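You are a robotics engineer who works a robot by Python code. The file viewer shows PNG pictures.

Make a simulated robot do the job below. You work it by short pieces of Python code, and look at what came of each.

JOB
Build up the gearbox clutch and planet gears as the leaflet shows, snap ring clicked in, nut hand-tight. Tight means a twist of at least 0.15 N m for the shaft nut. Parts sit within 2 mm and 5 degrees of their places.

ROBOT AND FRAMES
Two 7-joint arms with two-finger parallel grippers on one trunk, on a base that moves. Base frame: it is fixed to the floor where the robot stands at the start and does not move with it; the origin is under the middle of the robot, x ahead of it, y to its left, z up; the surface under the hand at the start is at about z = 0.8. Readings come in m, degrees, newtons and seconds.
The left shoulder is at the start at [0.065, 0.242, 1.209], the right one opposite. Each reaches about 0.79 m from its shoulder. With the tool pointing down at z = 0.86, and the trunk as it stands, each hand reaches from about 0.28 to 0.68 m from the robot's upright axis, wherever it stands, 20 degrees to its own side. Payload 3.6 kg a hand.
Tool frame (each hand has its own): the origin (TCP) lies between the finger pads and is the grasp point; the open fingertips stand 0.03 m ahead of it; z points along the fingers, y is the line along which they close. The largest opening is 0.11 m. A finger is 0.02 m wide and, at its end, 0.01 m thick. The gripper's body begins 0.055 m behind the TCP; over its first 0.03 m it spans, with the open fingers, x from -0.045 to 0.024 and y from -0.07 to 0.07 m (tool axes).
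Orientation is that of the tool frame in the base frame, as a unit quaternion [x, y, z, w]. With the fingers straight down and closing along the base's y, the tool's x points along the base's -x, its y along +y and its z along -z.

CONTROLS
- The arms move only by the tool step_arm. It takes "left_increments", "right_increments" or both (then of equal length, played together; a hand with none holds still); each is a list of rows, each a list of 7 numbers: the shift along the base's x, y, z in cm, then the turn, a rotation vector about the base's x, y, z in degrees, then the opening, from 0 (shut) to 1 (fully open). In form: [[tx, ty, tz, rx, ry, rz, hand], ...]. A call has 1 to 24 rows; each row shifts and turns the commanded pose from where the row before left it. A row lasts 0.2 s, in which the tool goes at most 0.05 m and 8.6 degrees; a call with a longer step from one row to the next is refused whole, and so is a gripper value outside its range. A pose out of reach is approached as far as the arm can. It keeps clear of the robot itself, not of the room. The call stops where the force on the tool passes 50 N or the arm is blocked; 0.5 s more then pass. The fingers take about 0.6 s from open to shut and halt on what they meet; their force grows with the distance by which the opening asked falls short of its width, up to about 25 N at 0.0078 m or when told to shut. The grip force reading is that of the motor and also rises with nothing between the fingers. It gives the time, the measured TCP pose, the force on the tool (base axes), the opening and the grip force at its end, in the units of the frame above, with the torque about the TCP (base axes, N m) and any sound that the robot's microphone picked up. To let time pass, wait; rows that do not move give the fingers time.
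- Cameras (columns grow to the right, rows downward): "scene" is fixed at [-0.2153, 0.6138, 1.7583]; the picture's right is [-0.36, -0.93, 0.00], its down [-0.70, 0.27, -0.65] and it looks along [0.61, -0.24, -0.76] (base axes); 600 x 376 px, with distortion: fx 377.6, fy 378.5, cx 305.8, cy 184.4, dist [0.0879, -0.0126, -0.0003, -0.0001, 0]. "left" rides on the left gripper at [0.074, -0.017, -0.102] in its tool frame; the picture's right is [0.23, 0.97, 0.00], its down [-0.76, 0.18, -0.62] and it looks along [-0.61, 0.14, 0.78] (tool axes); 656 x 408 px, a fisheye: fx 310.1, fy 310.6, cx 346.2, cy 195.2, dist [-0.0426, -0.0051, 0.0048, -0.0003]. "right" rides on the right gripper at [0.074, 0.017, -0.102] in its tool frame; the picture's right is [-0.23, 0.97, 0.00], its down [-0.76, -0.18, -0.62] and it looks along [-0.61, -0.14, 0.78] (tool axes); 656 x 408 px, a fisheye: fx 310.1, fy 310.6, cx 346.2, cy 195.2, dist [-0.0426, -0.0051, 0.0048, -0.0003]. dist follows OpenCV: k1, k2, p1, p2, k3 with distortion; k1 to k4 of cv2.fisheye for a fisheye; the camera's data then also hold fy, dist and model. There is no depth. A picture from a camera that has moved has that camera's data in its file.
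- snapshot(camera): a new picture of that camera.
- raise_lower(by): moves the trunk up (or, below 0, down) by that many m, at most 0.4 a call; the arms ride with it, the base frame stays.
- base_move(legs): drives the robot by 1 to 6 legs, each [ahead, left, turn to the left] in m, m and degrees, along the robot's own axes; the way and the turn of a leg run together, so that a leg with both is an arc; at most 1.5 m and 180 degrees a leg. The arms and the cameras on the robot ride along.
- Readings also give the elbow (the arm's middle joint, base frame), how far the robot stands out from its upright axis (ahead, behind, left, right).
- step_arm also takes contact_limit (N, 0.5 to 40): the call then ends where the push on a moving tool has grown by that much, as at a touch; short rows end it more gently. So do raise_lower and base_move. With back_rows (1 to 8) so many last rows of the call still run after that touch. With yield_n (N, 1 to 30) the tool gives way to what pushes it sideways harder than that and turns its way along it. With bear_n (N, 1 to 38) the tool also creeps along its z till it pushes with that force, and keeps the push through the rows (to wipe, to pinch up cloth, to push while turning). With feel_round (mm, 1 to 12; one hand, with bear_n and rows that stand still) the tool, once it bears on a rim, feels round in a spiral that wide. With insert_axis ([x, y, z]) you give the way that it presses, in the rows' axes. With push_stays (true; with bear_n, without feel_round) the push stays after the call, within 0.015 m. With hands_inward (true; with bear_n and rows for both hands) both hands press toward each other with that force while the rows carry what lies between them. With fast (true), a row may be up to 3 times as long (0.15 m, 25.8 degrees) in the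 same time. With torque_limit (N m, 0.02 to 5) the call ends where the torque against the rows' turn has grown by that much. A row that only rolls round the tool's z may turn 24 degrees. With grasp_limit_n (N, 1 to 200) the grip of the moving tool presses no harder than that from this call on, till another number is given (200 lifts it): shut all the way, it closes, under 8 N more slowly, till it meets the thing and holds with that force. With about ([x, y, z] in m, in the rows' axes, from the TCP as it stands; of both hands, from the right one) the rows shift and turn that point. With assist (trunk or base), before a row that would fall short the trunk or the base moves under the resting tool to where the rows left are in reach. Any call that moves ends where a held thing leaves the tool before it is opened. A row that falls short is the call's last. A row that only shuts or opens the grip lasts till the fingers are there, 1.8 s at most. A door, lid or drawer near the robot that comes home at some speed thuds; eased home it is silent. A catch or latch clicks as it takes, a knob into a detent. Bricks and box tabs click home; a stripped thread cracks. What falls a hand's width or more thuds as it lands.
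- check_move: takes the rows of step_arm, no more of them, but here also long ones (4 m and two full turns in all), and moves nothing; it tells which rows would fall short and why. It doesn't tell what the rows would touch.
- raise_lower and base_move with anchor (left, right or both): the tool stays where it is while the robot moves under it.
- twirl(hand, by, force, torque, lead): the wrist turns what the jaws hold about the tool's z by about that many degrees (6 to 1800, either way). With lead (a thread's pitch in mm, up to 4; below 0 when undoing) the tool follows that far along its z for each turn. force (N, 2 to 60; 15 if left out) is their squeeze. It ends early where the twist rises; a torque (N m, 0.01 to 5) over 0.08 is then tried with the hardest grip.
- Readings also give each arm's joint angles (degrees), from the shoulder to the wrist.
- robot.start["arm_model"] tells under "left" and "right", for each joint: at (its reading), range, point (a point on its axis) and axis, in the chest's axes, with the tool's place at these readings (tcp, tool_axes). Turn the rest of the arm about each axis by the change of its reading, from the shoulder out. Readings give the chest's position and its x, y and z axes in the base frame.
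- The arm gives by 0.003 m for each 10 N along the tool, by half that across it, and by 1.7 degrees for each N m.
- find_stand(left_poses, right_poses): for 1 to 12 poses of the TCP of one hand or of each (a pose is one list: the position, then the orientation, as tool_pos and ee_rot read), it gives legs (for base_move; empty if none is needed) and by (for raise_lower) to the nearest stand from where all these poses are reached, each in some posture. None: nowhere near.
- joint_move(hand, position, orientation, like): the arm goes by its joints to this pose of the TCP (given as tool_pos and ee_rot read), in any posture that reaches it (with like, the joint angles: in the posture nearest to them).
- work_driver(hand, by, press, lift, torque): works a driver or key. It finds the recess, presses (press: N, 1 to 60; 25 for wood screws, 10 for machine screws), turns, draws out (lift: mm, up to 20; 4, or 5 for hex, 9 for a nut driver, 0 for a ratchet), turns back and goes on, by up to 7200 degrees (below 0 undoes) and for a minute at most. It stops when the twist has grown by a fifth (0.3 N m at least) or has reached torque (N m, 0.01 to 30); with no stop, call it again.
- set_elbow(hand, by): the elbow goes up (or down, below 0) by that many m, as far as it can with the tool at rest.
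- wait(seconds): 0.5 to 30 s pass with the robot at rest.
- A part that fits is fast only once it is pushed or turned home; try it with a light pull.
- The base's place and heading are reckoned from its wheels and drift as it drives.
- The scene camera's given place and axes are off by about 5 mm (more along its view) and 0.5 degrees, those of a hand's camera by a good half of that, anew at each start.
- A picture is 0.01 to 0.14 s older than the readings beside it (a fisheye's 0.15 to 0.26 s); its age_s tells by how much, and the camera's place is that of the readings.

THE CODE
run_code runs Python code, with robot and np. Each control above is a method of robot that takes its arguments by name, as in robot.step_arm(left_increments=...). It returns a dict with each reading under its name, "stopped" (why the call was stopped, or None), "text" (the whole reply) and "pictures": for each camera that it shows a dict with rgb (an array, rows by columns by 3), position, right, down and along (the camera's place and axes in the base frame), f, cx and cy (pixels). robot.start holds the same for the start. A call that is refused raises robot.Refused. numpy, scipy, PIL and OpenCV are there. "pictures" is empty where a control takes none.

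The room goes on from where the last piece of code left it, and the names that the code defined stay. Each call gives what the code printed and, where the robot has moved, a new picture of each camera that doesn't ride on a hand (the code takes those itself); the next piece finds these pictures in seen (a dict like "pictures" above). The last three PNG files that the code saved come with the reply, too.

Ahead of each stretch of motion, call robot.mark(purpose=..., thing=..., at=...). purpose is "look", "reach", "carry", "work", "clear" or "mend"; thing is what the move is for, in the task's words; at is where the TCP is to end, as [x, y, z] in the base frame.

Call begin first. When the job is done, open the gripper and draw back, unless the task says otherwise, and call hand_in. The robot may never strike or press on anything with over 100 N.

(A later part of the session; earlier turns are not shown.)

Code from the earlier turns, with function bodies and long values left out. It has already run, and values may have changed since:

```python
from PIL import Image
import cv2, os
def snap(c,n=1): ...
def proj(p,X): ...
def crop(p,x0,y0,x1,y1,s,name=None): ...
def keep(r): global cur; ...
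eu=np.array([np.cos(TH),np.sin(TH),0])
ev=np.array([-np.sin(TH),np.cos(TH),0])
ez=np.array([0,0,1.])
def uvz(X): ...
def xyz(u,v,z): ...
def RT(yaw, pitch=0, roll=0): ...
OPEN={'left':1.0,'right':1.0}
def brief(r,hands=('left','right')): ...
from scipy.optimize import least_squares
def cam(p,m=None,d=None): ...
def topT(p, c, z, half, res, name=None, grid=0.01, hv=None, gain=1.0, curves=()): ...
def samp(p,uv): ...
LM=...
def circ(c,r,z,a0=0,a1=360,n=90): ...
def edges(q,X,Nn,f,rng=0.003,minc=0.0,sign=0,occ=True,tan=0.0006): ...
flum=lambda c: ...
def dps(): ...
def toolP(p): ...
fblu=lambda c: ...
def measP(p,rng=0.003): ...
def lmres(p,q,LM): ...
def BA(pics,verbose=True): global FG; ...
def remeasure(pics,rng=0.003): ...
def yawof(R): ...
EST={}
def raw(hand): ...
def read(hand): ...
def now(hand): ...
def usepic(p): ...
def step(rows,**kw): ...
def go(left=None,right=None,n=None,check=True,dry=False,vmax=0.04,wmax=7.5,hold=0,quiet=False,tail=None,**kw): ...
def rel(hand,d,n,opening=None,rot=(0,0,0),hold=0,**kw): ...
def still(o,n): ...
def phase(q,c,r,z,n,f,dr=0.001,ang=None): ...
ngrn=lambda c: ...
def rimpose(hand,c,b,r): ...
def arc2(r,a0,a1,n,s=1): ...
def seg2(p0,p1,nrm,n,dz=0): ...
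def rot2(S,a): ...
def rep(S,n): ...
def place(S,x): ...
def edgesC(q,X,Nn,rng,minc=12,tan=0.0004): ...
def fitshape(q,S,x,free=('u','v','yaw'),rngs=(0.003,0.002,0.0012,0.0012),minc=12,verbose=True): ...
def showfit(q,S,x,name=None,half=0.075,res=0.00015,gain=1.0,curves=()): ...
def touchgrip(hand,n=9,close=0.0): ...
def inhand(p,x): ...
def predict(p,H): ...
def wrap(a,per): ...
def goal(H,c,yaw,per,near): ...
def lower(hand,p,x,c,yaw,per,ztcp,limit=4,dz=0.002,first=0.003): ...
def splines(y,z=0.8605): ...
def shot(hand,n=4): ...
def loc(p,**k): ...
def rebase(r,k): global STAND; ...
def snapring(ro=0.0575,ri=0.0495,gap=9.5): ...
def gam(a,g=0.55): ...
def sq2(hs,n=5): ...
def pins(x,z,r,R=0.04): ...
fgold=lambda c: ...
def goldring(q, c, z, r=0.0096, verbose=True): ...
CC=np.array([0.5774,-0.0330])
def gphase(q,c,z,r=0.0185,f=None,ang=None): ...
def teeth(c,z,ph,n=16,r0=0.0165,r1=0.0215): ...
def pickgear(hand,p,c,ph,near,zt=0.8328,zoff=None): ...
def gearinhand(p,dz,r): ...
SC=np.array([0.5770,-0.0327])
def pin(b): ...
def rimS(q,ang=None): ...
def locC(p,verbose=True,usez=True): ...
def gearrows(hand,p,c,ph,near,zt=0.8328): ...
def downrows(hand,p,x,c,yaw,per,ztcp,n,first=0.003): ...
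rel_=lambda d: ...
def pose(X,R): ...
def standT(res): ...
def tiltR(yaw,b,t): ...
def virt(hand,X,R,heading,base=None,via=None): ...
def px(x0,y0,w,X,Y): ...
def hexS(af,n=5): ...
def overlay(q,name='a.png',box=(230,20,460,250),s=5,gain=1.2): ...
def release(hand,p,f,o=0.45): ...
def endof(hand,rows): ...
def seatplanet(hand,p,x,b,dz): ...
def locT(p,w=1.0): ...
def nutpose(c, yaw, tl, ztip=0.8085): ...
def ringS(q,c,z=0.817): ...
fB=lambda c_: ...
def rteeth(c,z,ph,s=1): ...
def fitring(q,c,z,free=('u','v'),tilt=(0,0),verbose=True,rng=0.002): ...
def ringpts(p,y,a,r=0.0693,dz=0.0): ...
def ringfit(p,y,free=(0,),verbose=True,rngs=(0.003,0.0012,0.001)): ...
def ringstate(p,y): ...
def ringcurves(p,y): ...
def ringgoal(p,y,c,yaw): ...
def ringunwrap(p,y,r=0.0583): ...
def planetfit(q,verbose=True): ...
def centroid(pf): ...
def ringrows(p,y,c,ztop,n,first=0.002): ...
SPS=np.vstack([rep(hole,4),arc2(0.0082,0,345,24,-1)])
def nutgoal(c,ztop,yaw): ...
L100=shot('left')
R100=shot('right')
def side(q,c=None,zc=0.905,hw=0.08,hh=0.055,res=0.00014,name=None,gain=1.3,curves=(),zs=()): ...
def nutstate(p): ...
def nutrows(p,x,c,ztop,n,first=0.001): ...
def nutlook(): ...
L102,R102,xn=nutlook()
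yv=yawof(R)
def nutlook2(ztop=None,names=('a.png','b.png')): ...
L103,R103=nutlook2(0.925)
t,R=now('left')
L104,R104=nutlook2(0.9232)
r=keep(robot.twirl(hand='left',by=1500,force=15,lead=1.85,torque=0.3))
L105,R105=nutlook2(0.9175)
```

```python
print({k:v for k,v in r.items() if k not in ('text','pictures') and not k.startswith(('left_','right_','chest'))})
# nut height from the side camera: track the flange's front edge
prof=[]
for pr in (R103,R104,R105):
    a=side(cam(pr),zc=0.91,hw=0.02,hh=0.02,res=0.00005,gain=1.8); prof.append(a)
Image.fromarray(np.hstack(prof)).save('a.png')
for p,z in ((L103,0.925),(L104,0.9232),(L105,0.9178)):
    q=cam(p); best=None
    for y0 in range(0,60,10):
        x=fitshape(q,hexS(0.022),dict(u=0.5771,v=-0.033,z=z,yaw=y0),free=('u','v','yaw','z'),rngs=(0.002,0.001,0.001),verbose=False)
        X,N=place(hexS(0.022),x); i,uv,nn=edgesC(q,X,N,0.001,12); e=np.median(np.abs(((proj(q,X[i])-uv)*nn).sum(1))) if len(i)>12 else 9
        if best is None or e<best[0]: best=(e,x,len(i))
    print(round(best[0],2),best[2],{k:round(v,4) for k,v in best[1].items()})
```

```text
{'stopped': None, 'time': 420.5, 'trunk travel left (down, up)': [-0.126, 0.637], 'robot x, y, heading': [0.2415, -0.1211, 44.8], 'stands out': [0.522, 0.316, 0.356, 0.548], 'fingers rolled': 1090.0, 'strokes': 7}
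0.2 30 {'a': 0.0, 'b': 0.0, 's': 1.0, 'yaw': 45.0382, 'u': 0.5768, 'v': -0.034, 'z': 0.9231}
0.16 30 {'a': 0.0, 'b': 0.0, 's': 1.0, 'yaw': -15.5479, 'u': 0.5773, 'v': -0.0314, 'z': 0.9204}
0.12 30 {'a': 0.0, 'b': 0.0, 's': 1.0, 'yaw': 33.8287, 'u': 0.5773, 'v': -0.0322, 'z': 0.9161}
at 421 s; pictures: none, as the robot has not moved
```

```python
usepic(L105); o=OPEN['left']
# back by 120 degrees plus the 0.8 degree by which the flats lead the pads; sink 1.5 mm toward the flange
r=step({'left':[[0,0,-0.02,0,0,120.8/6,o]]*6+still(0,4)},grasp_limit_n=200); brief(r,['left'])
r=keep(robot.wait(seconds=0.5)); brief(r,['left']); T0=r['left_wrist_torque']; y0=yawof(read('left')[1])
r=step({'left':[[0,0,-0.001,0,0,-2.0,0]]*10+[[0,0,-0.002,0,0,-4.0,0]]*14},torque_limit=0.3); brief(r,['left']); print('turned',wrap(yawof(read('left')[1])-y0,360))
r=keep(robot.wait(seconds=0.5)); brief(r,['left'])
```

```text
t=423.7 stopped=None
 left: uvz=[ 0.5787 -0.0347  0.9384] yaw=-176.0 zax=[-0.002  0.    -1.   ] F=[2.3, -1.4, 0.7] T=[-0.04, 0.02, 0.06] gap=0.0212 gf=24.8 q=[133.7, 18.5, -91.9, 109.0, 147.0, -107.0, -72.0] elb=[0.455 0.225 1.128]
left joints allow a turn about the tool's z of: [140.0, -280.0]
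t=424.2 stopped=None
 left: uvz=[ 0.5787 -0.0347  0.9384] yaw=-176.0 zax=[-0.002  0.    -1.   ] F=[1.4, -0.8, 0.0] T=[0.02, -0.02, 0.05] gap=0.0212 gf=24.8 q=[133.6, 18.5, -91.9, 109.0, 147.0, -107.0, -72.0] elb=[0.455 0.225 1.128]
t=429.4 stopped=stopped in row 12 (left hand): the torque grew by the amount asked; the commanded pose is now the measured one
 left: uvz=[ 0.5784 -0.0348  0.9383] yaw=161.0 zax=[ 0.001  0.002 -1.   ] F=[2.2, -2.8, 1.2] T=[-0.06, 0.0, -0.1] gap=0.0212 gf=25.2 q=[128.8, 18.5, -86.7, 109.2, 147.0, -113.6, -89.6] elb=[0.461 0.23  1.105]
left joints allow a turn about the tool's z of: [120.0, -300.0]
stopped in row 12 (left hand): the torque grew by the amount asked; the commanded pose is now the measured one
turned -23.014921572878052
t=429.9 stopped=None
 left: uvz=[ 0.5784 -0.0347  0.9383] yaw=161.1 zax=[ 0.003  0.001 -1.   ] F=[1.5, -2.4, 0.2] T=[0.14, -0.07, -0.05] gap=0.0212 gf=25.3 q=[128.8, 18.5, -86.7, 109.2, 146.9, -113.6, -89.5] elb=[0.461 0.23  1.105]
at 430 s; pictures: scene
```

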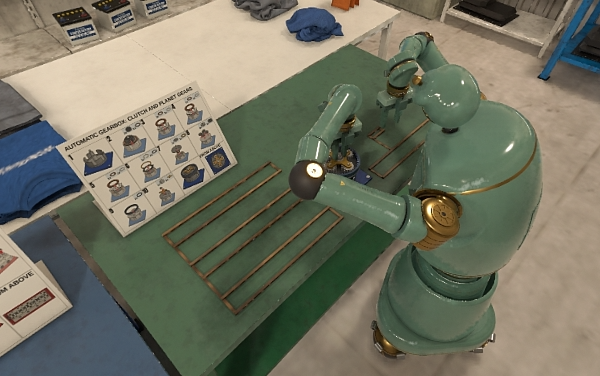

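```python
P0=shot('left'); y0=yawof(read('left')[1])
r=step({'left':[[0,0,0,0,0,-0.4,0]]*2+still(0,4)}); brief(r,['left']); print('turned',wrap(yawof(read('left')[1])-y0,360))
Ts=[keep(robot.step_arm(left_increments=still(0,1)))['left_wrist_torque'] for i in range(2)]; print(Ts)
```

```text
t=431.1 stopped=None
 left: uvz=[ 0.5784 -0.0347  0.9383] yaw=161.0 zax=[ 0.003  0.001 -1.   ] F=[2.0, -3.2, 1.0] T=[-0.1, -0.01, 0.15] gap=0.0212 gf=25.1 q=[128.7, 18.5, -86.6, 109.2, 146.9, -113.6, -89.7] elb=[0.461 0.23  1.105]
left joints allow a turn about the tool's z of: [120.0, -300.0]
turned -0.12076974337799129
[[0.07, -0.02, 0.13], [0.01, -0.02, 0.15]]
at 432 s; pictures: scene
```

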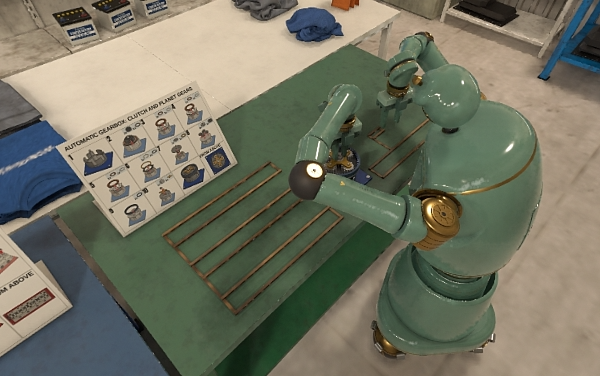

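```python
r=step({'left':[[0,0,0,0,0,-0.3,0]]*2+still(0,5)}); brief(r,['left']); print('turned',wrap(yawof(read('left')[1])-y0,360))
r=keep(robot.wait(seconds=0.8)); print(r['left_wrist_torque'],r['left_finger_gap'],wrap(yawof(read('left')[1])-y0,360))
```

```text
t=433.2 stopped=None
 left: uvz=[ 0.5784 -0.0347  0.9383] yaw=160.5 zax=[ 0.003  0.001 -1.   ] F=[3.6, -1.1, 1.2] T=[-0.03, -0.04, 0.19] gap=0.0212 gf=25.1 q=[128.6, 18.5, -86.4, 109.3, 146.9, -113.7, -90.0] elb=[0.464 0.229 1.102]
left joints allow a turn about the tool's z of: [110.0, -300.0]
turned -0.5783062603711642
[-0.05, 0.0, 0.16] 0.0212 -0.6926233064291694
at 434 s; pictures: scene
```

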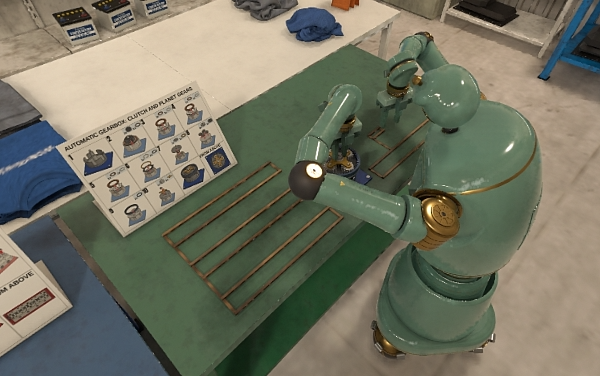

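```python
r=step({'left':[[0,0,0,0,0,-1.0,0]]*8+still(0,3)},torque_limit=0.25); brief(r,['left']); print('turned',wrap(yawof(read('left')[1])-y0,360))
r=keep(robot.wait(seconds=0.5)); print(r['left_wrist_torque'],r['left_finger_gap'],wrap(yawof(read('left')[1])-y0,360))
P1=shot('left')
for p in (P0,P1):
    q=loc(p,loose=1,rng=0.003); x=fitshape(q,hexS(0.022),dict(u=0.5772,v=-0.033,z=0.917,yaw=yawof(toolP(p)[1])+90),free=('u','v','yaw'),rngs=(0.002,0.001,0.001)); print('hex rel. to tool',wrap(x['yaw']-yawof(toolP(p)[1])-90,60))
Image.fromarray(np.hstack([crop(P0,280,90,410,220,5),crop(P1,280,90,410,220,5)])).save('a.png')
```

```text
t=435.7 stopped=stopped in row 4 (left hand): the torque grew by the amount asked; the commanded pose is now the measured one
 left: uvz=[ 0.5782 -0.0347  0.9383] yaw=157.8 zax=[ 0.003  0.001 -1.   ] F=[3.4, -0.7, -0.3] T=[-0.03, -0.08, -0.02] gap=0.0212 gf=24.6 q=[128.1, 18.6, -85.9, 109.4, 146.9, -114.4, -92.1] elb=[0.464 0.232 1.106]
left joints allow a turn about the tool's z of: [110.0, -310.0]
stopped in row 4 (left hand): the torque grew by the amount asked; the commanded pose is now the measured one
turned -3.330030595217579
[-0.05, -0.05, 0.07] 0.0212 -3.2155256589374233
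loc left rails 23 bolts [] plate 7 rms 0.22 e [ 0.02  1.49 -0.33] [ 0.22 -0.01  0.1 ]
{'a': 0.0, 'b': 0.0, 's': 1.0, 'yaw': 251.3851, 'u': 0.5772, 'v': -0.033, 'z': 0.917} 19 / 30 mad px 0.25
hex rel. to tool 0.276575051141549
loc left rails 23 bolts [] plate 7 rms 0.23 e [ 0.23  1.35 -0.23] [ 0.19 -0.03 -0.04]
{'a': 0.0, 'b': 0.0, 's': 1.0, 'yaw': 249.2246, 'u': 0.5774, 'v': -0.0331, 'z': 0.917} 19 / 30 mad px 0.29
hex rel. to tool 1.4685316462567073
at 436 s; pictures: scene, a.png
```

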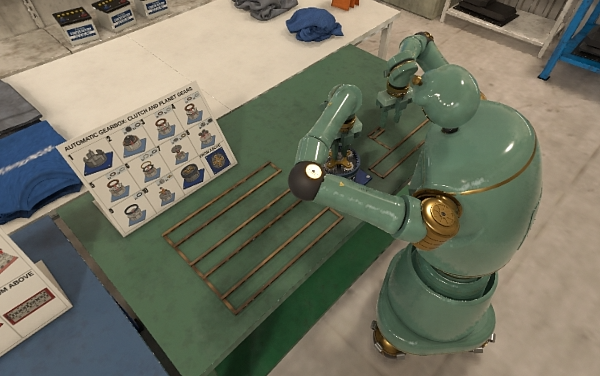

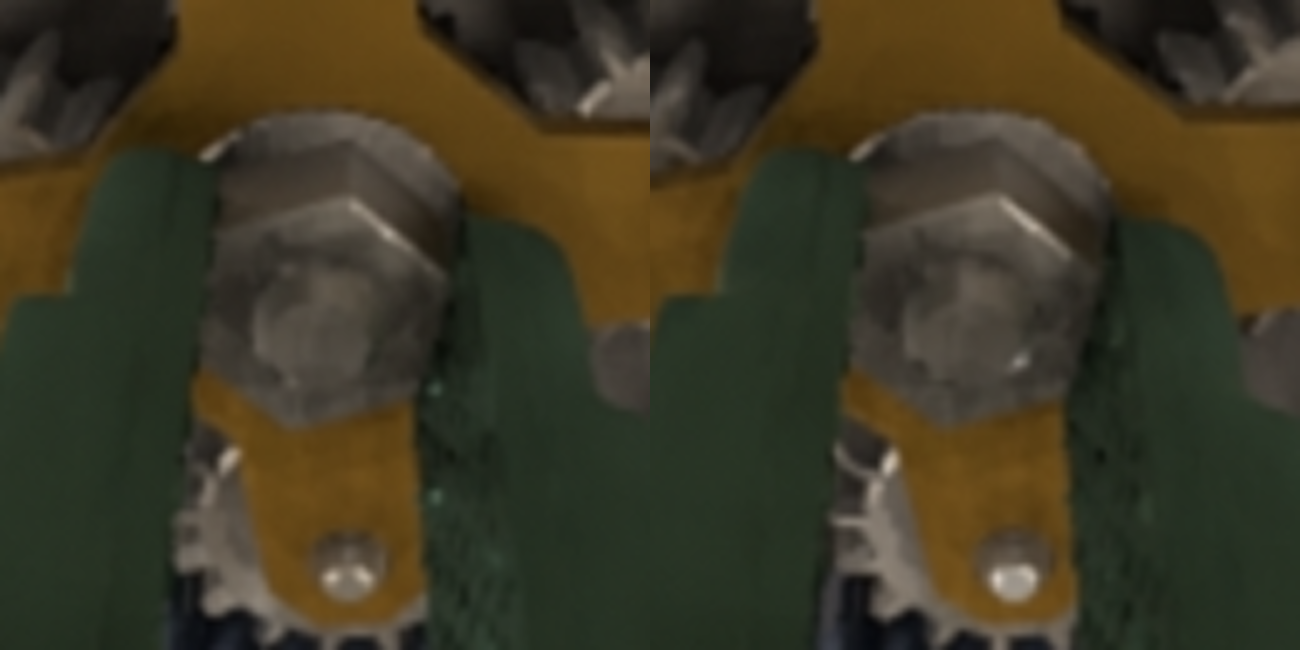

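```python
y1=yawof(read('left')[1])
r=step({'left':[[0,0,0,0,0,-0.45,0]]*3+still(0,3)}); brief(r,['left']); print('turned',wrap(yawof(read('left')[1])-y1,360))
r=keep(robot.wait(seconds=0.6)); print(r['left_wrist_torque'],r['left_finger_gap'],wrap(yawof(read('left')[1])-y1,360))
```

```text
t=437.5 stopped=None
 left: uvz=[ 0.5781 -0.0347  0.9383] yaw=157.2 zax=[ 0.004  0.    -1.   ] F=[2.9, 0.4, 0.4] T=[-0.13, 0.07, 0.29] gap=0.0212 gf=24.7 q=[127.9, 18.6, -85.7, 109.5, 146.9, -114.6, -92.6] elb=[0.462 0.23  1.104]
left joints allow a turn about the tool's z of: [110.0, -310.0]
turned -0.6870108774979542
[0.07, -0.03, 0.13] 0.0212 -0.9161997342067139
at 438 s; pictures: scene
```

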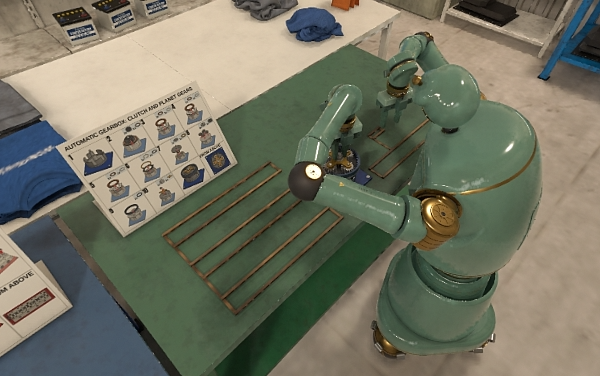

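```python
y1=yawof(read('left')[1])
for i in range(3):
    r=step({'left':[[0,0,0,0,0,-0.75,0]]*2}); T=r['left_wrist_torque'][2]
    print(i,r['time'],r['left_wrist_torque'],r['left_finger_gap'],round(wrap(yawof(read('left')[1])-y1,360),2),r['stopped'],[l for l in r['text'].split('\n') if 'sound' in l or 'heard' in l])
    if T>0.4 or r['left_finger_gap']>0.0222: break
r=keep(robot.wait(seconds=0.5)); print(r['time'],r['left_wrist_torque'],r['left_finger_gap'],wrap(yawof(read('left')[1])-y1,360))
P2=shot('left'); q=loc(P2,loose=1,rng=0.003); x=fitshape(q,hexS(0.022),dict(u=0.5772,v=-0.033,z=0.917,yaw=yawof(toolP(P2)[1])+92),free=('u','v','yaw'),rngs=(0.002,0.001,0.001)); print('hex rel. to tool',wrap(x['yaw']-yawof(toolP(P2)[1])-90,60))
Image.fromarray(np.hstack([crop(P0,280,90,410,220,5),crop(P2,280,90,410,220,5)])).save('a.png')
```

```text
0 438.7 [0.02, -0.01, 0.43] 0.0212 -0.92 None []
439.2 [0.0, -0.03, 0.25] 0.0212 -1.260117910373026
loc left rails 26 bolts [0] plate 7 rms 0.34 e [-0.46  1.27 -0.37] [ 0.11 -0.02 -0.18]
{'a': 0.0, 'b': 0.0, 's': 1.0, 'yaw': 247.3203, 'u': 0.5768, 'v': -0.0332, 'z': 0.917} 19 / 30 mad px 0.27
hex rel. to tool 1.4256025025678412
at 439 s; pictures: scene, a.png
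```

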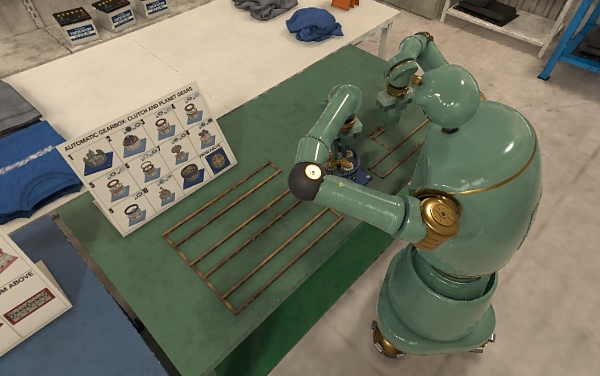

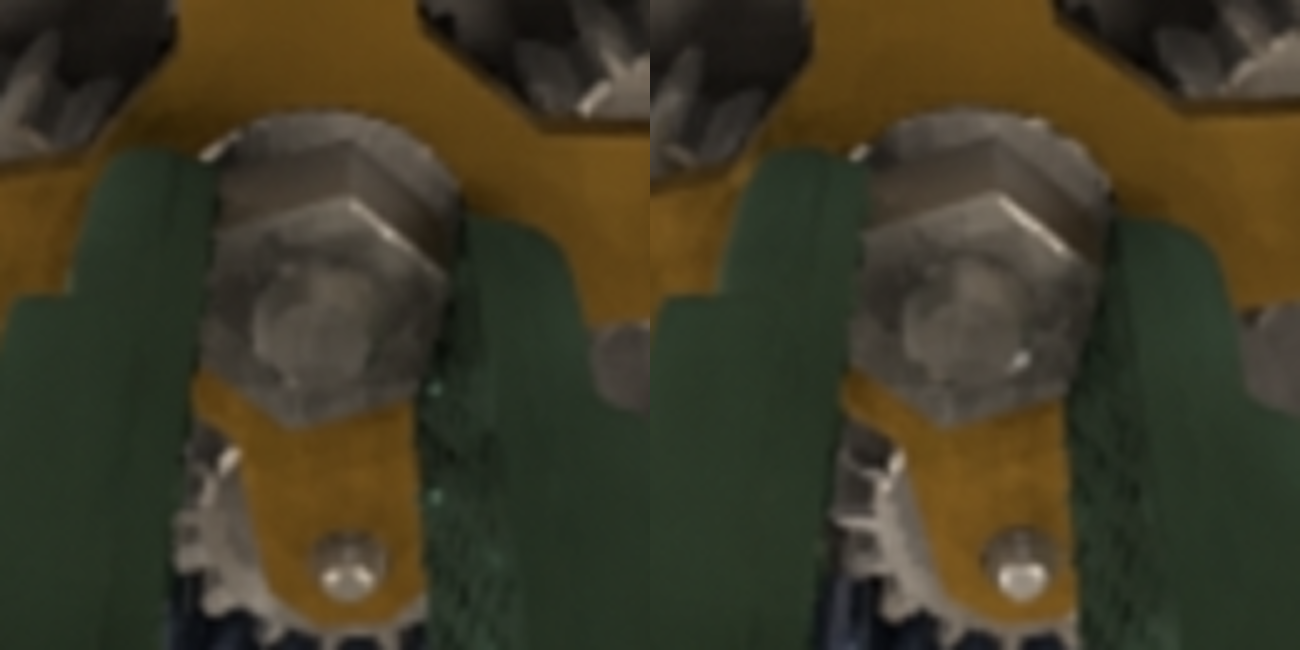

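```python
usepic(P2); t,R=now('left')
robot.mark(purpose='clear',thing='shaft nut',at=list(map(float,xyz(0.53,0.17,1.0))))
r=step({'left':[[0.02,0,0,0,0,0.4,0.32],[0,0,0.6,0,0,0,0.34],[0,0,1.8,0,0,2,0.36],[0,0,2.0,0,0,5,0.45],[0,0,1.2,0,0,5,0.55]]+still(0.55,2)}); brief(r,['left'])
L106=shot('left'); ql=loc(L106,loose=1,rng=0.003)
xr=fitring(ql,CC,0.898,free=('u','v','z'))
xsp=fitshape(ql,SPS[:48],dict(u=0.5772,v=-0.033,z=0.9035,yaw=0.),free=('u','v','yaw','z'),rngs=(0.002,0.001,0.001))
x=fitshape(ql,hexS(0.022),dict(u=0.5772,v=-0.033,z=0.917,yaw=247.3),free=('u','v','yaw'),rngs=(0.002,0.001,0.001))
topT(ql,CC,0.901,0.08,0.00014,'a.png',gain=1.3)
R106=shot('right'); R106['d']=R100['d']; R106['tcp']=R100['tcp']; R106['quat']=R100['quat']
side(cam(R106),zc=0.875,hw=0.085,hh=0.06,res=0.00014,name='b.png',gain=1.9);
```

```text
t=440.7 stopped=None
 left: uvz=[ 0.5791 -0.0346  0.9941] yaw=167.7 zax=[ 0.004 -0.001 -1.   ] F=[-0.9, 0.4, -0.2] T=[0.01, 0.01, -0.03] gap=0.0603 gf=0.0 q=[137.5, 18.1, -86.7, 104.0, 156.6, -116.0, -85.6] elb=[0.449 0.223 1.149]
left joints allow a turn about the tool's z of: [110.0, -280.0]
loc left rails 16 bolts [] plate 7 rms 0.24 e [-0.57  0.21 -0.03] [-0.06  0.15 -0.87]
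{'a': 0.0, 'b': 0.0, 's': 1.0, 'yaw': 0.0, 'u': 0.5766, 'v': -0.0326, 'z': 0.8978} 128 / 158 mad px 0.2
{'a': 0.0, 'b': 0.0, 's': 1.0, 'yaw': -2.5443, 'u': 0.5762, 'v': -0.0329, 'z': 0.9027} 47 / 48 mad px 0.27
{'a': 0.0, 'b': 0.0, 's': 1.0, 'yaw': 247.7373, 'u': 0.5766, 'v': -0.033, 'z': 0.917} 30 / 30 mad px 0.34
at 441 s; pictures: scene, a.png, b.png
```

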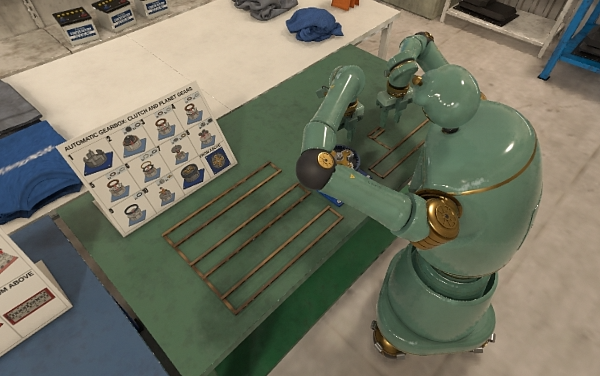

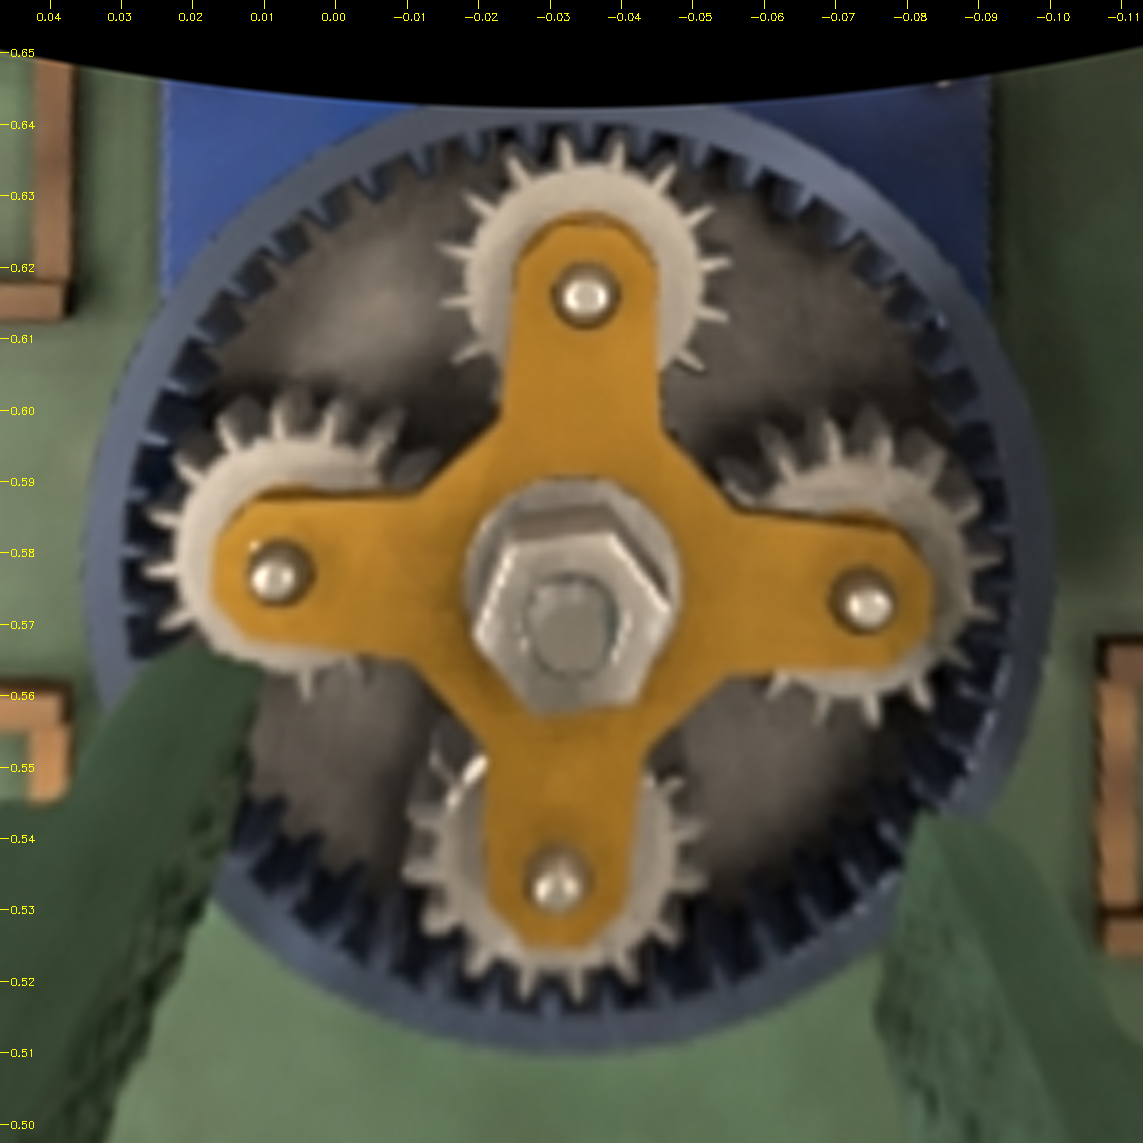

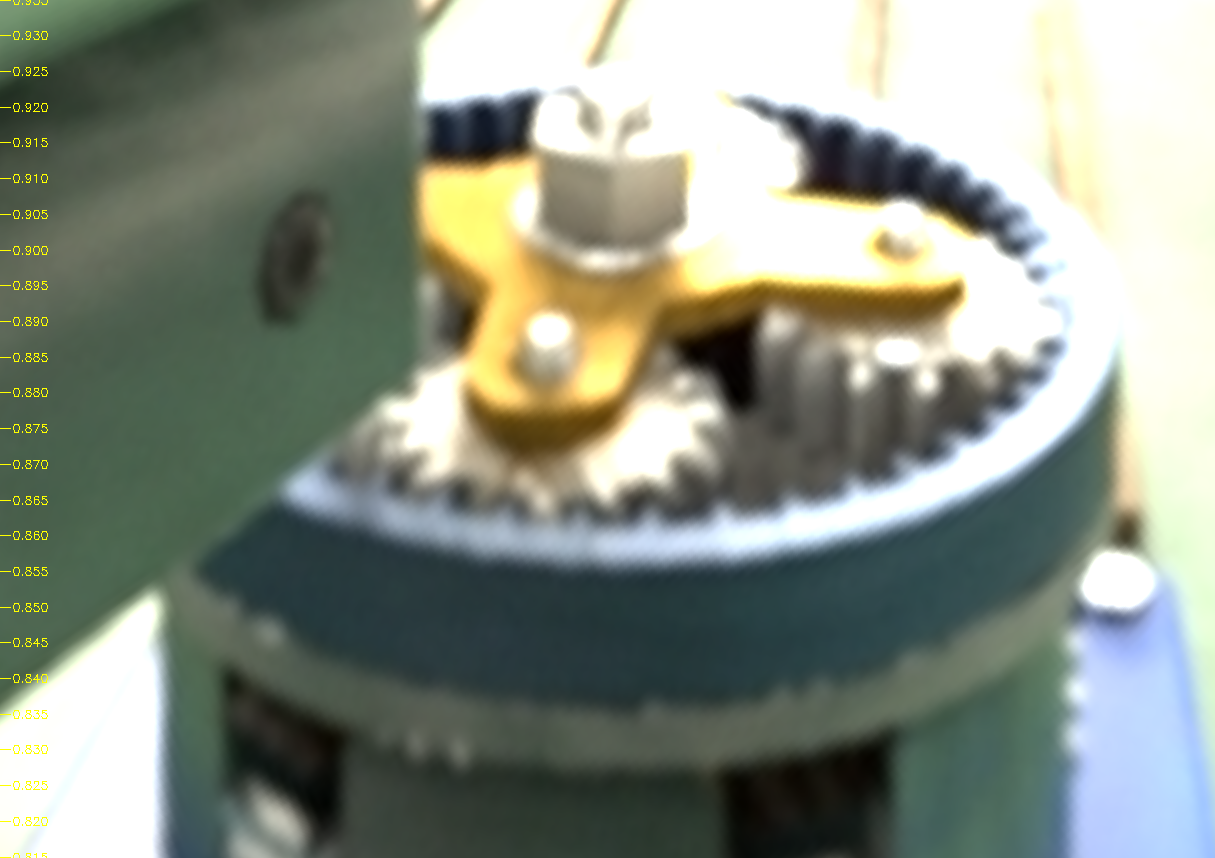

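```python
print('dps',dps(),[ (k,v) for k,v in LM.items() if k not in ('dc','dpsi')][:12])
q=cam(L106); ax=np.array([x['u'],x['v']]); print('axis (nut)',ax.round(4),'ring',round(xr['u'],4),round(xr['v'],4))
# base plate angle in this picture
ims=[]
for b in (0,90,180,270):
    c0=np.array([xsp['u'],xsp['v']])+0.04*np.array([np.cos(np.radians(b-2.7)),np.sin(np.radians(b-2.7))])
    out=np.arange(b-150,b+151,1.)
    ph=phase(q,c0,0.019,0.898,16,flum,ang=np.r_[np.arange(b-115,b+116,1.)])
    a=np.array([ph[0]+11.25+22.5*k+e for k in range(16) for e in (-3,0,3)]); a=a[np.abs(wrap(a-b,360))<128]
    S=np.vstack([arc2(0.0166,t,t,1) for t in a])
    xp=fitshape(q,S,dict(u=c0[0],v=c0[1],z=0.898,yaw=0),free=('u','v','s'),rngs=(0.0012,0.0008,0.0008),verbose=False)
    nom=ax+0.04*np.array([np.cos(np.radians(b+dps())),np.sin(np.radians(b+dps()))]); c=np.array([xp['u'],xp['v']])
    print(b,'from its pin',((c-c0)*1e3).round(2),'from drum-fixed place',((c-nom)*1e3).round(2),round(np.linalg.norm(c-nom)*1e3,2),'s',round(xp['s'],3))
    ims.append(topT(q,c,0.898,0.025,0.0001,gain=1.3,curves=[circ(c,0.0166*xp['s'],0.898)]))
Image.fromarray(np.vstack([np.hstack(ims[:2]),np.hstack(ims[2:])])).save('a.png')
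```

```text
dps -0.4133085236450317 [('rc', array([ 0.79522472,  0.7395669 ,  0.65528889,  0.59910786,  0.51451181,
        0.4582734 ,  0.52506664,  0.46899325,  0.63299548,  0.61145621,
        0.07639371,  0.0763325 ,  0.07578281,  0.49288838, -0.145     ,
       -0.27511573, -0.57443599])), ('rz', np.float64(0.8061382015527072)), ('psi', np.float64(-0.007505680205375188)), ('bz', np.float64(0.8154431653675115)), ('bh', np.float64(0.07421606564960627)), ('hp', np.float64(0.08542583011051597)), ('zp', np.float64(0.8107490193443324)), ('zb', np.float64(0.8048145752744887))]
axis (nut) [ 0.5766 -0.033 ] ring 0.5766 -0.0326
0 from its pin [1.09 0.01] from drum-fixed place [ 0.63 -1.5 ] 1.62 s 1.02
90 from its pin [ 0.83 -0.4 ] from drum-fixed place [ 2.   -0.36] 2.03 s 1.019
180 from its pin [0.23 0.1 ] from drum-fixed place [-0.15  1.78] 1.79 s 1.035
270 from its pin [ 0.88 -0.3 ] from drum-fixed place [-1.14 -0.18] 1.15 s 1.009
at 441 s; pictures: a.png
```

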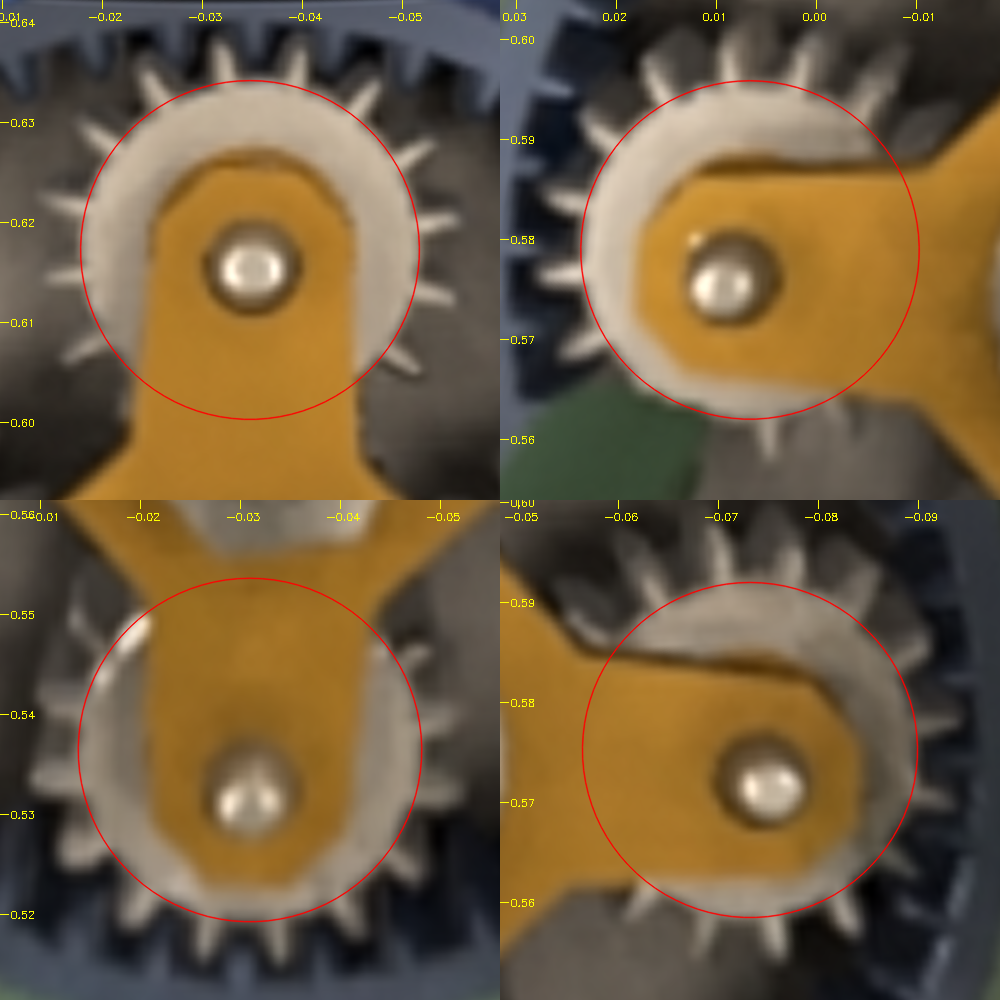

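```python
def tip(q,c0,z=0.9085,r=0.0035):
    c=np.array(c0,float)
    for it in range(4):
        g=np.arange(-r,r+1e-9,0.0002); U,V=np.meshgrid(g,g,indexing='ij'); X=(c[0]+U)[...,None]*eu+(c[1]+V)[...,None]*ev+z*ez
        s=samp(q,proj(q,X)); w=s[...,2]*(np.hypot(U,V)<r); w=np.clip(w-0.55*w.max(),0,None); c=c+[(w*U).sum()/w.sum(),(w*V).sum()/w.sum()]
    return c
def pinsang(q,a0,bs=(0,90,180,270)):
    P={b:tip(q,CC+0.04*np.array([np.cos(np.radians(b+a0)),np.sin(np.radians(b+a0))])) for b in bs}
    A=[wrap(np.degrees(np.arctan2(*(P[b]-P[b+180])[::-1]))-b,360) for b in (0,90) if b in P and b+180 in P]
    return P,np.round(A,2)
def plateang(q):
    hp=LM['hp']; out=[]
    for k in range(4):
        S=rot2(seg2((hp,-hp*0.92),(hp,hp*0.92),(1,0),60),90*k); X,N=place(S,dict(u=LM['dc'][0],v=LM['dc'][1],z=LM['zp'],yaw=dps()))
        i,uv,nn,off=edges(q,X,N,fblu,0.003,0.03,-1)
        o=uvz(q['position']); W=uvz(X[i]); Wp=o+(W-o)*((0.89-o[2])/(W[:,2]-o[2]))[:,None] if len(i) else W; ok=np.hypot(*(Wp[:,:2]-CC).T)>0.075 if len(i) else []
        if np.sum(ok)>8:
            t=(np.arange(60)[i][ok]+.5)/60*1.84*hp; s=least_squares(lambda y:(y[0]+y[1]*t-off[ok])*1e3,[0,0],loss='cauchy',f_scale=0.2,x_scale=[1e-3,1e-2]); out.append((k*90,int(np.sum(ok)),round(np.ptp(t),3),round(s.x[0]*1e3,2),round(dps()-np.degrees(s.x[1]),2)))
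    return out
for nm,p,a0 in (('L100',L100,0.1),('L106',L106,-2.7)):
    q=cam(p); P,A=pinsang(q,a0); print(nm,'pins angle',A,'centre',np.mean(list(P.values()),0).round(4),'plate edges',plateang(q))
for nm,p,a0 in (('R100',R100,0.1),('R106',R106,-2.7)):
    q=cam(p); print(nm,{b:tip(q,CC+0.04*np.array([np.cos(np.radians(b+a0)),np.sin(np.radians(b+a0))])).round(4) for b in (0,270)})
Image.fromarray(cv2.resize(L106['rgb'],None,fx=2,fy=2,interpolation=cv2.INTER_CUBIC)).save('l.png')
```

```text
L100 pins angle [0.4  0.22] centre [ 0.577  -0.0331] plate edges [(0, 13, np.float64(0.031), np.float64(-0.03), np.float64(-0.46)), (90, 52, np.float64(0.155), np.float64(0.24), np.float64(-0.38)), (180, 15, np.float64(0.037), np.float64(-0.18), np.float64(-0.56))]
L106 pins angle [-2.89 -2.66] centre [ 0.5774 -0.0328] plate edges [(90, 12, np.float64(0.029), np.float64(0.45), np.float64(-0.03)), (270, 13, np.float64(0.031), np.float64(1.07), np.float64(-0.11))]
R100 {0: array([ 0.6175, -0.0327]), 270: array([ 0.5782, -0.0732])}
R106 {0: array([ 0.6178, -0.0349]), 270: array([ 0.5762, -0.0723])}
at 441 s; pictures: l.png
```

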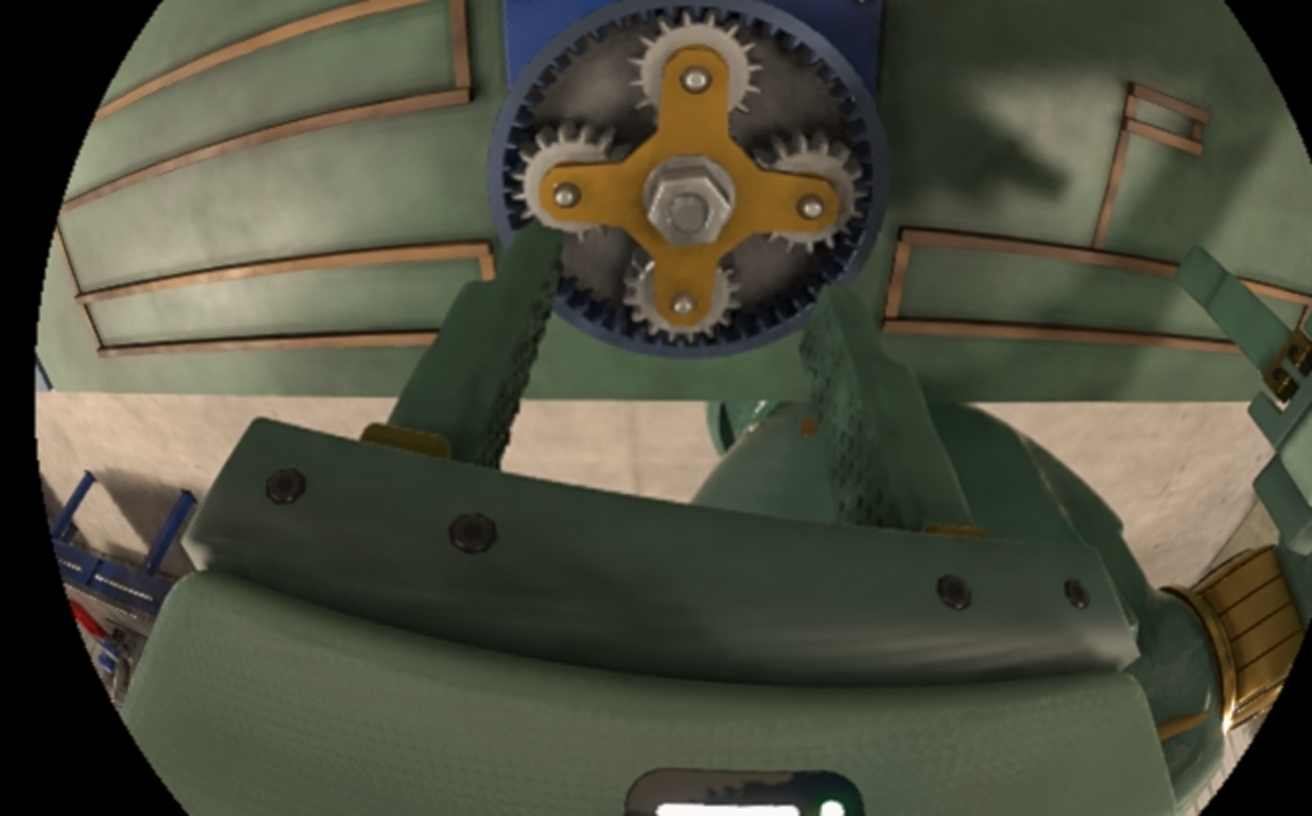

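```python
usepic(L106)
robot.mark(purpose='clear',thing='finished gearbox',at=list(map(float,xyz(0.56,0.19,1.0))))
r=go(left=[(xyz(0.575,0.07,1.005),RT(-165),0.7),(xyz(0.56,0.19,1.0),RT(-145),0.8)],hold=2)
L107=shot('left'); ql=loc(L107,loose=1,rng=0.003)
S=snap('scene',4); Image.fromarray(cv2.resize(S['rgb'],None,fx=2,fy=2,interpolation=cv2.INTER_CUBIC)).save('s.png')
Image.fromarray(cv2.resize(L107['rgb'],None,fx=2,fy=2,interpolation=cv2.INTER_CUBIC)).save('l.png')
R107=shot('right'); R107['d']=R100['d']; R107['tcp']=R100['tcp']; R107['quat']=R100['quat']
side(cam(R107),zc=0.86,hw=0.09,hh=0.075,res=0.00016,name='b.png',gain=1.4);
```

```text
t=443.1 stopped=None
 left: uvz=[0.5604 0.1888 0.9992] yaw=-144.8 zax=[ 0.002 -0.002 -1.   ] F=[0.6, 0.2, -1.3] T=[0.0, 0.04, 0.04] gap=0.0885 gf=0.1 q=[146.2, 49.5, -102.6, 105.7, 158.3, -121.8, -67.1] elb=[0.315 0.334 1.133]
left joints allow a turn about the tool's z of: [120.0, -260.0]
loc left rails 60 bolts [0, 3] plate 28 rms 0.36 e [ 0.23  0.45 -0.16] [ 0.1  -0.16  0.08]
at 443 s; pictures: scene, s.png, l.png, b.png
```

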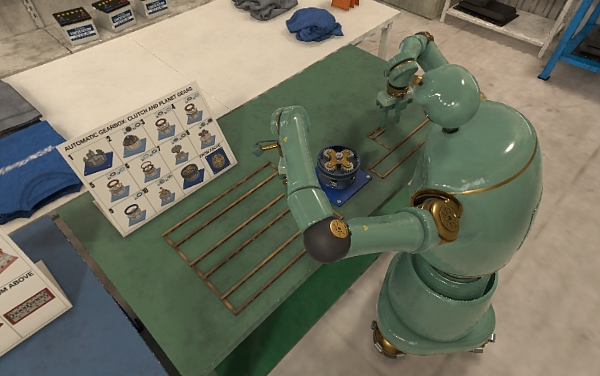

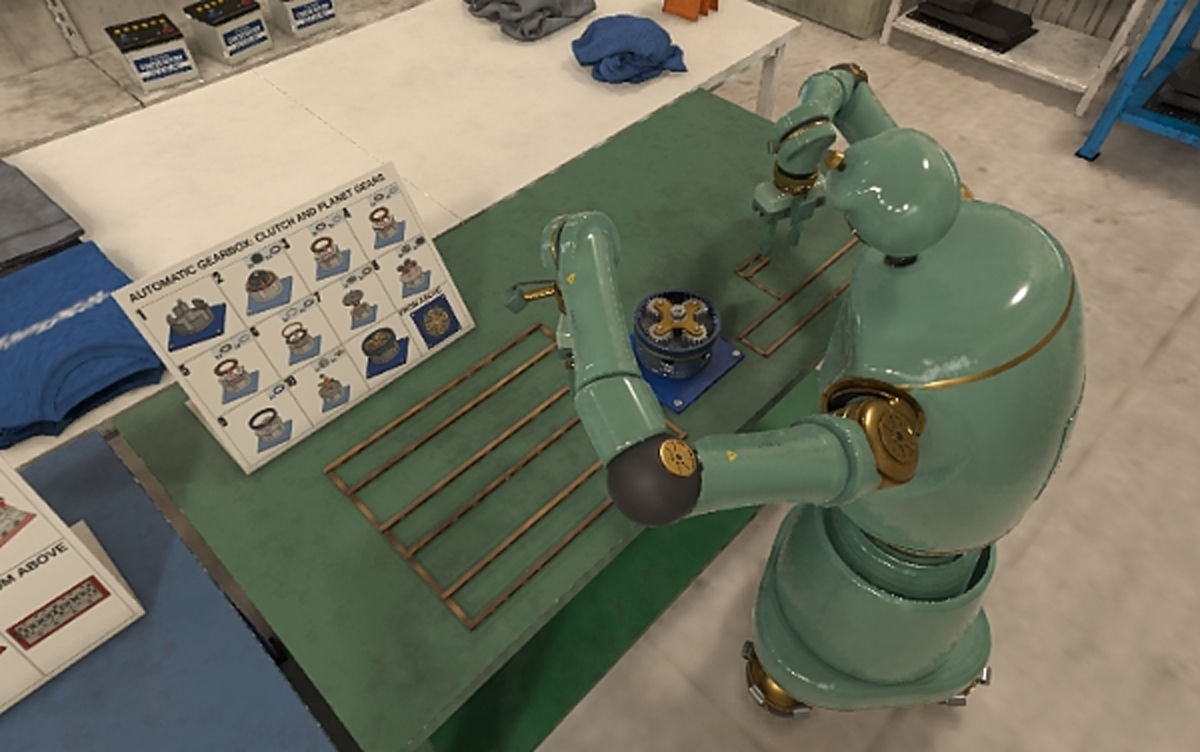

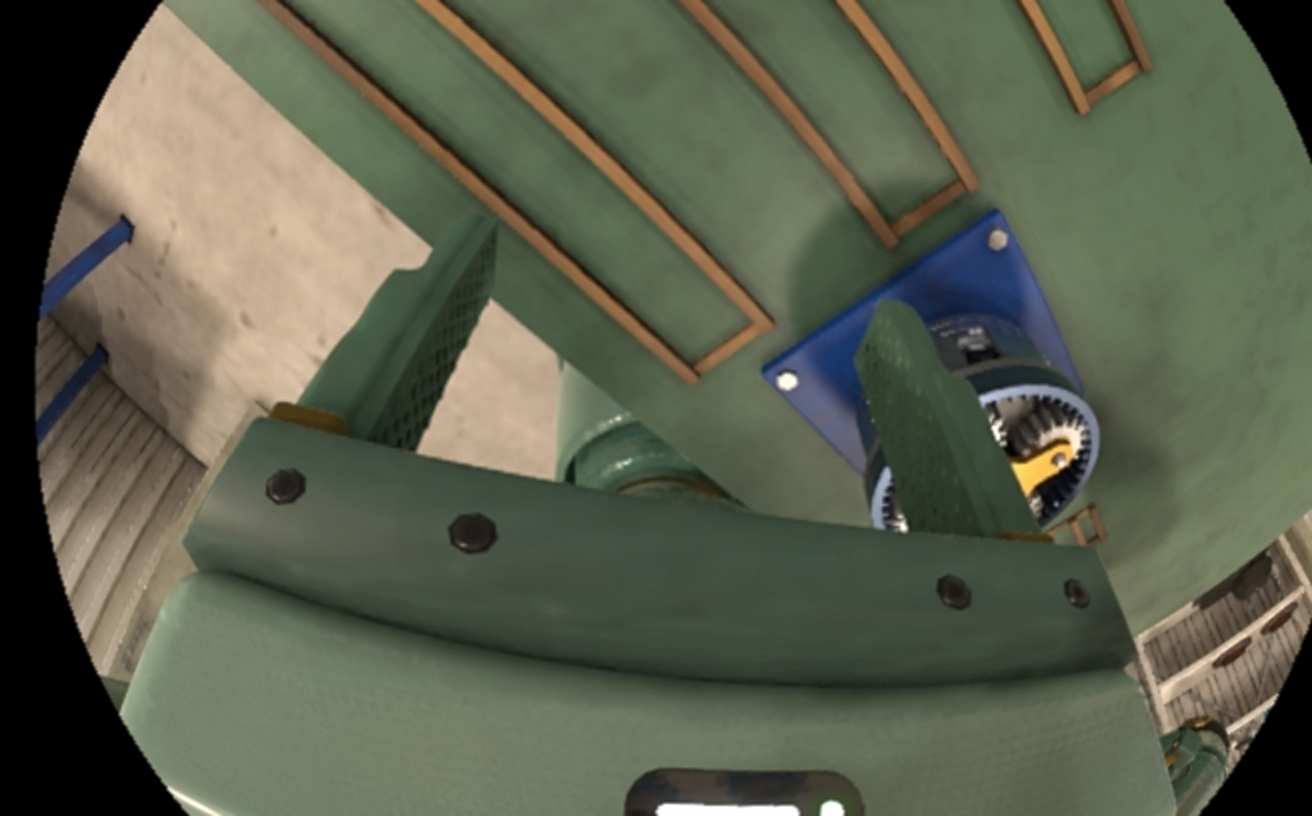

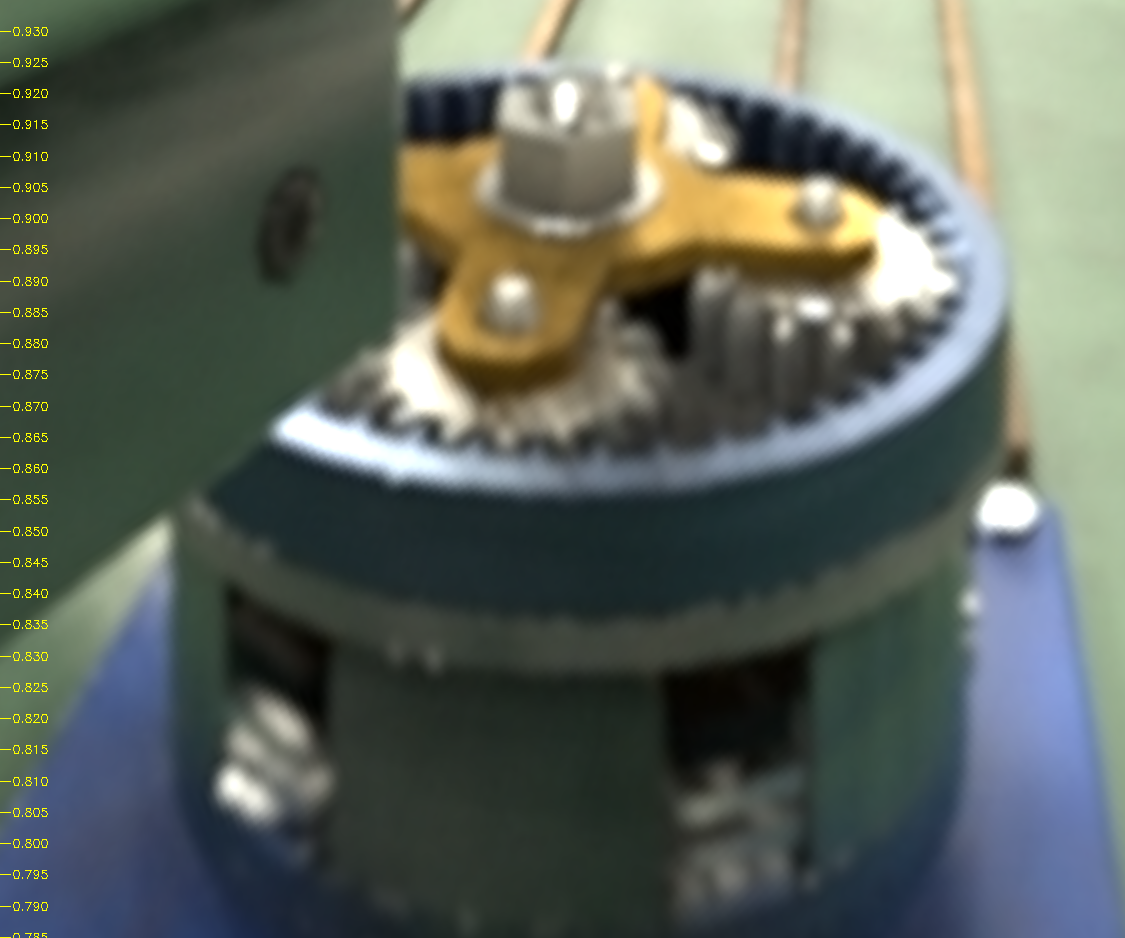

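Request:
hand_in()

```text
Handed in.
```

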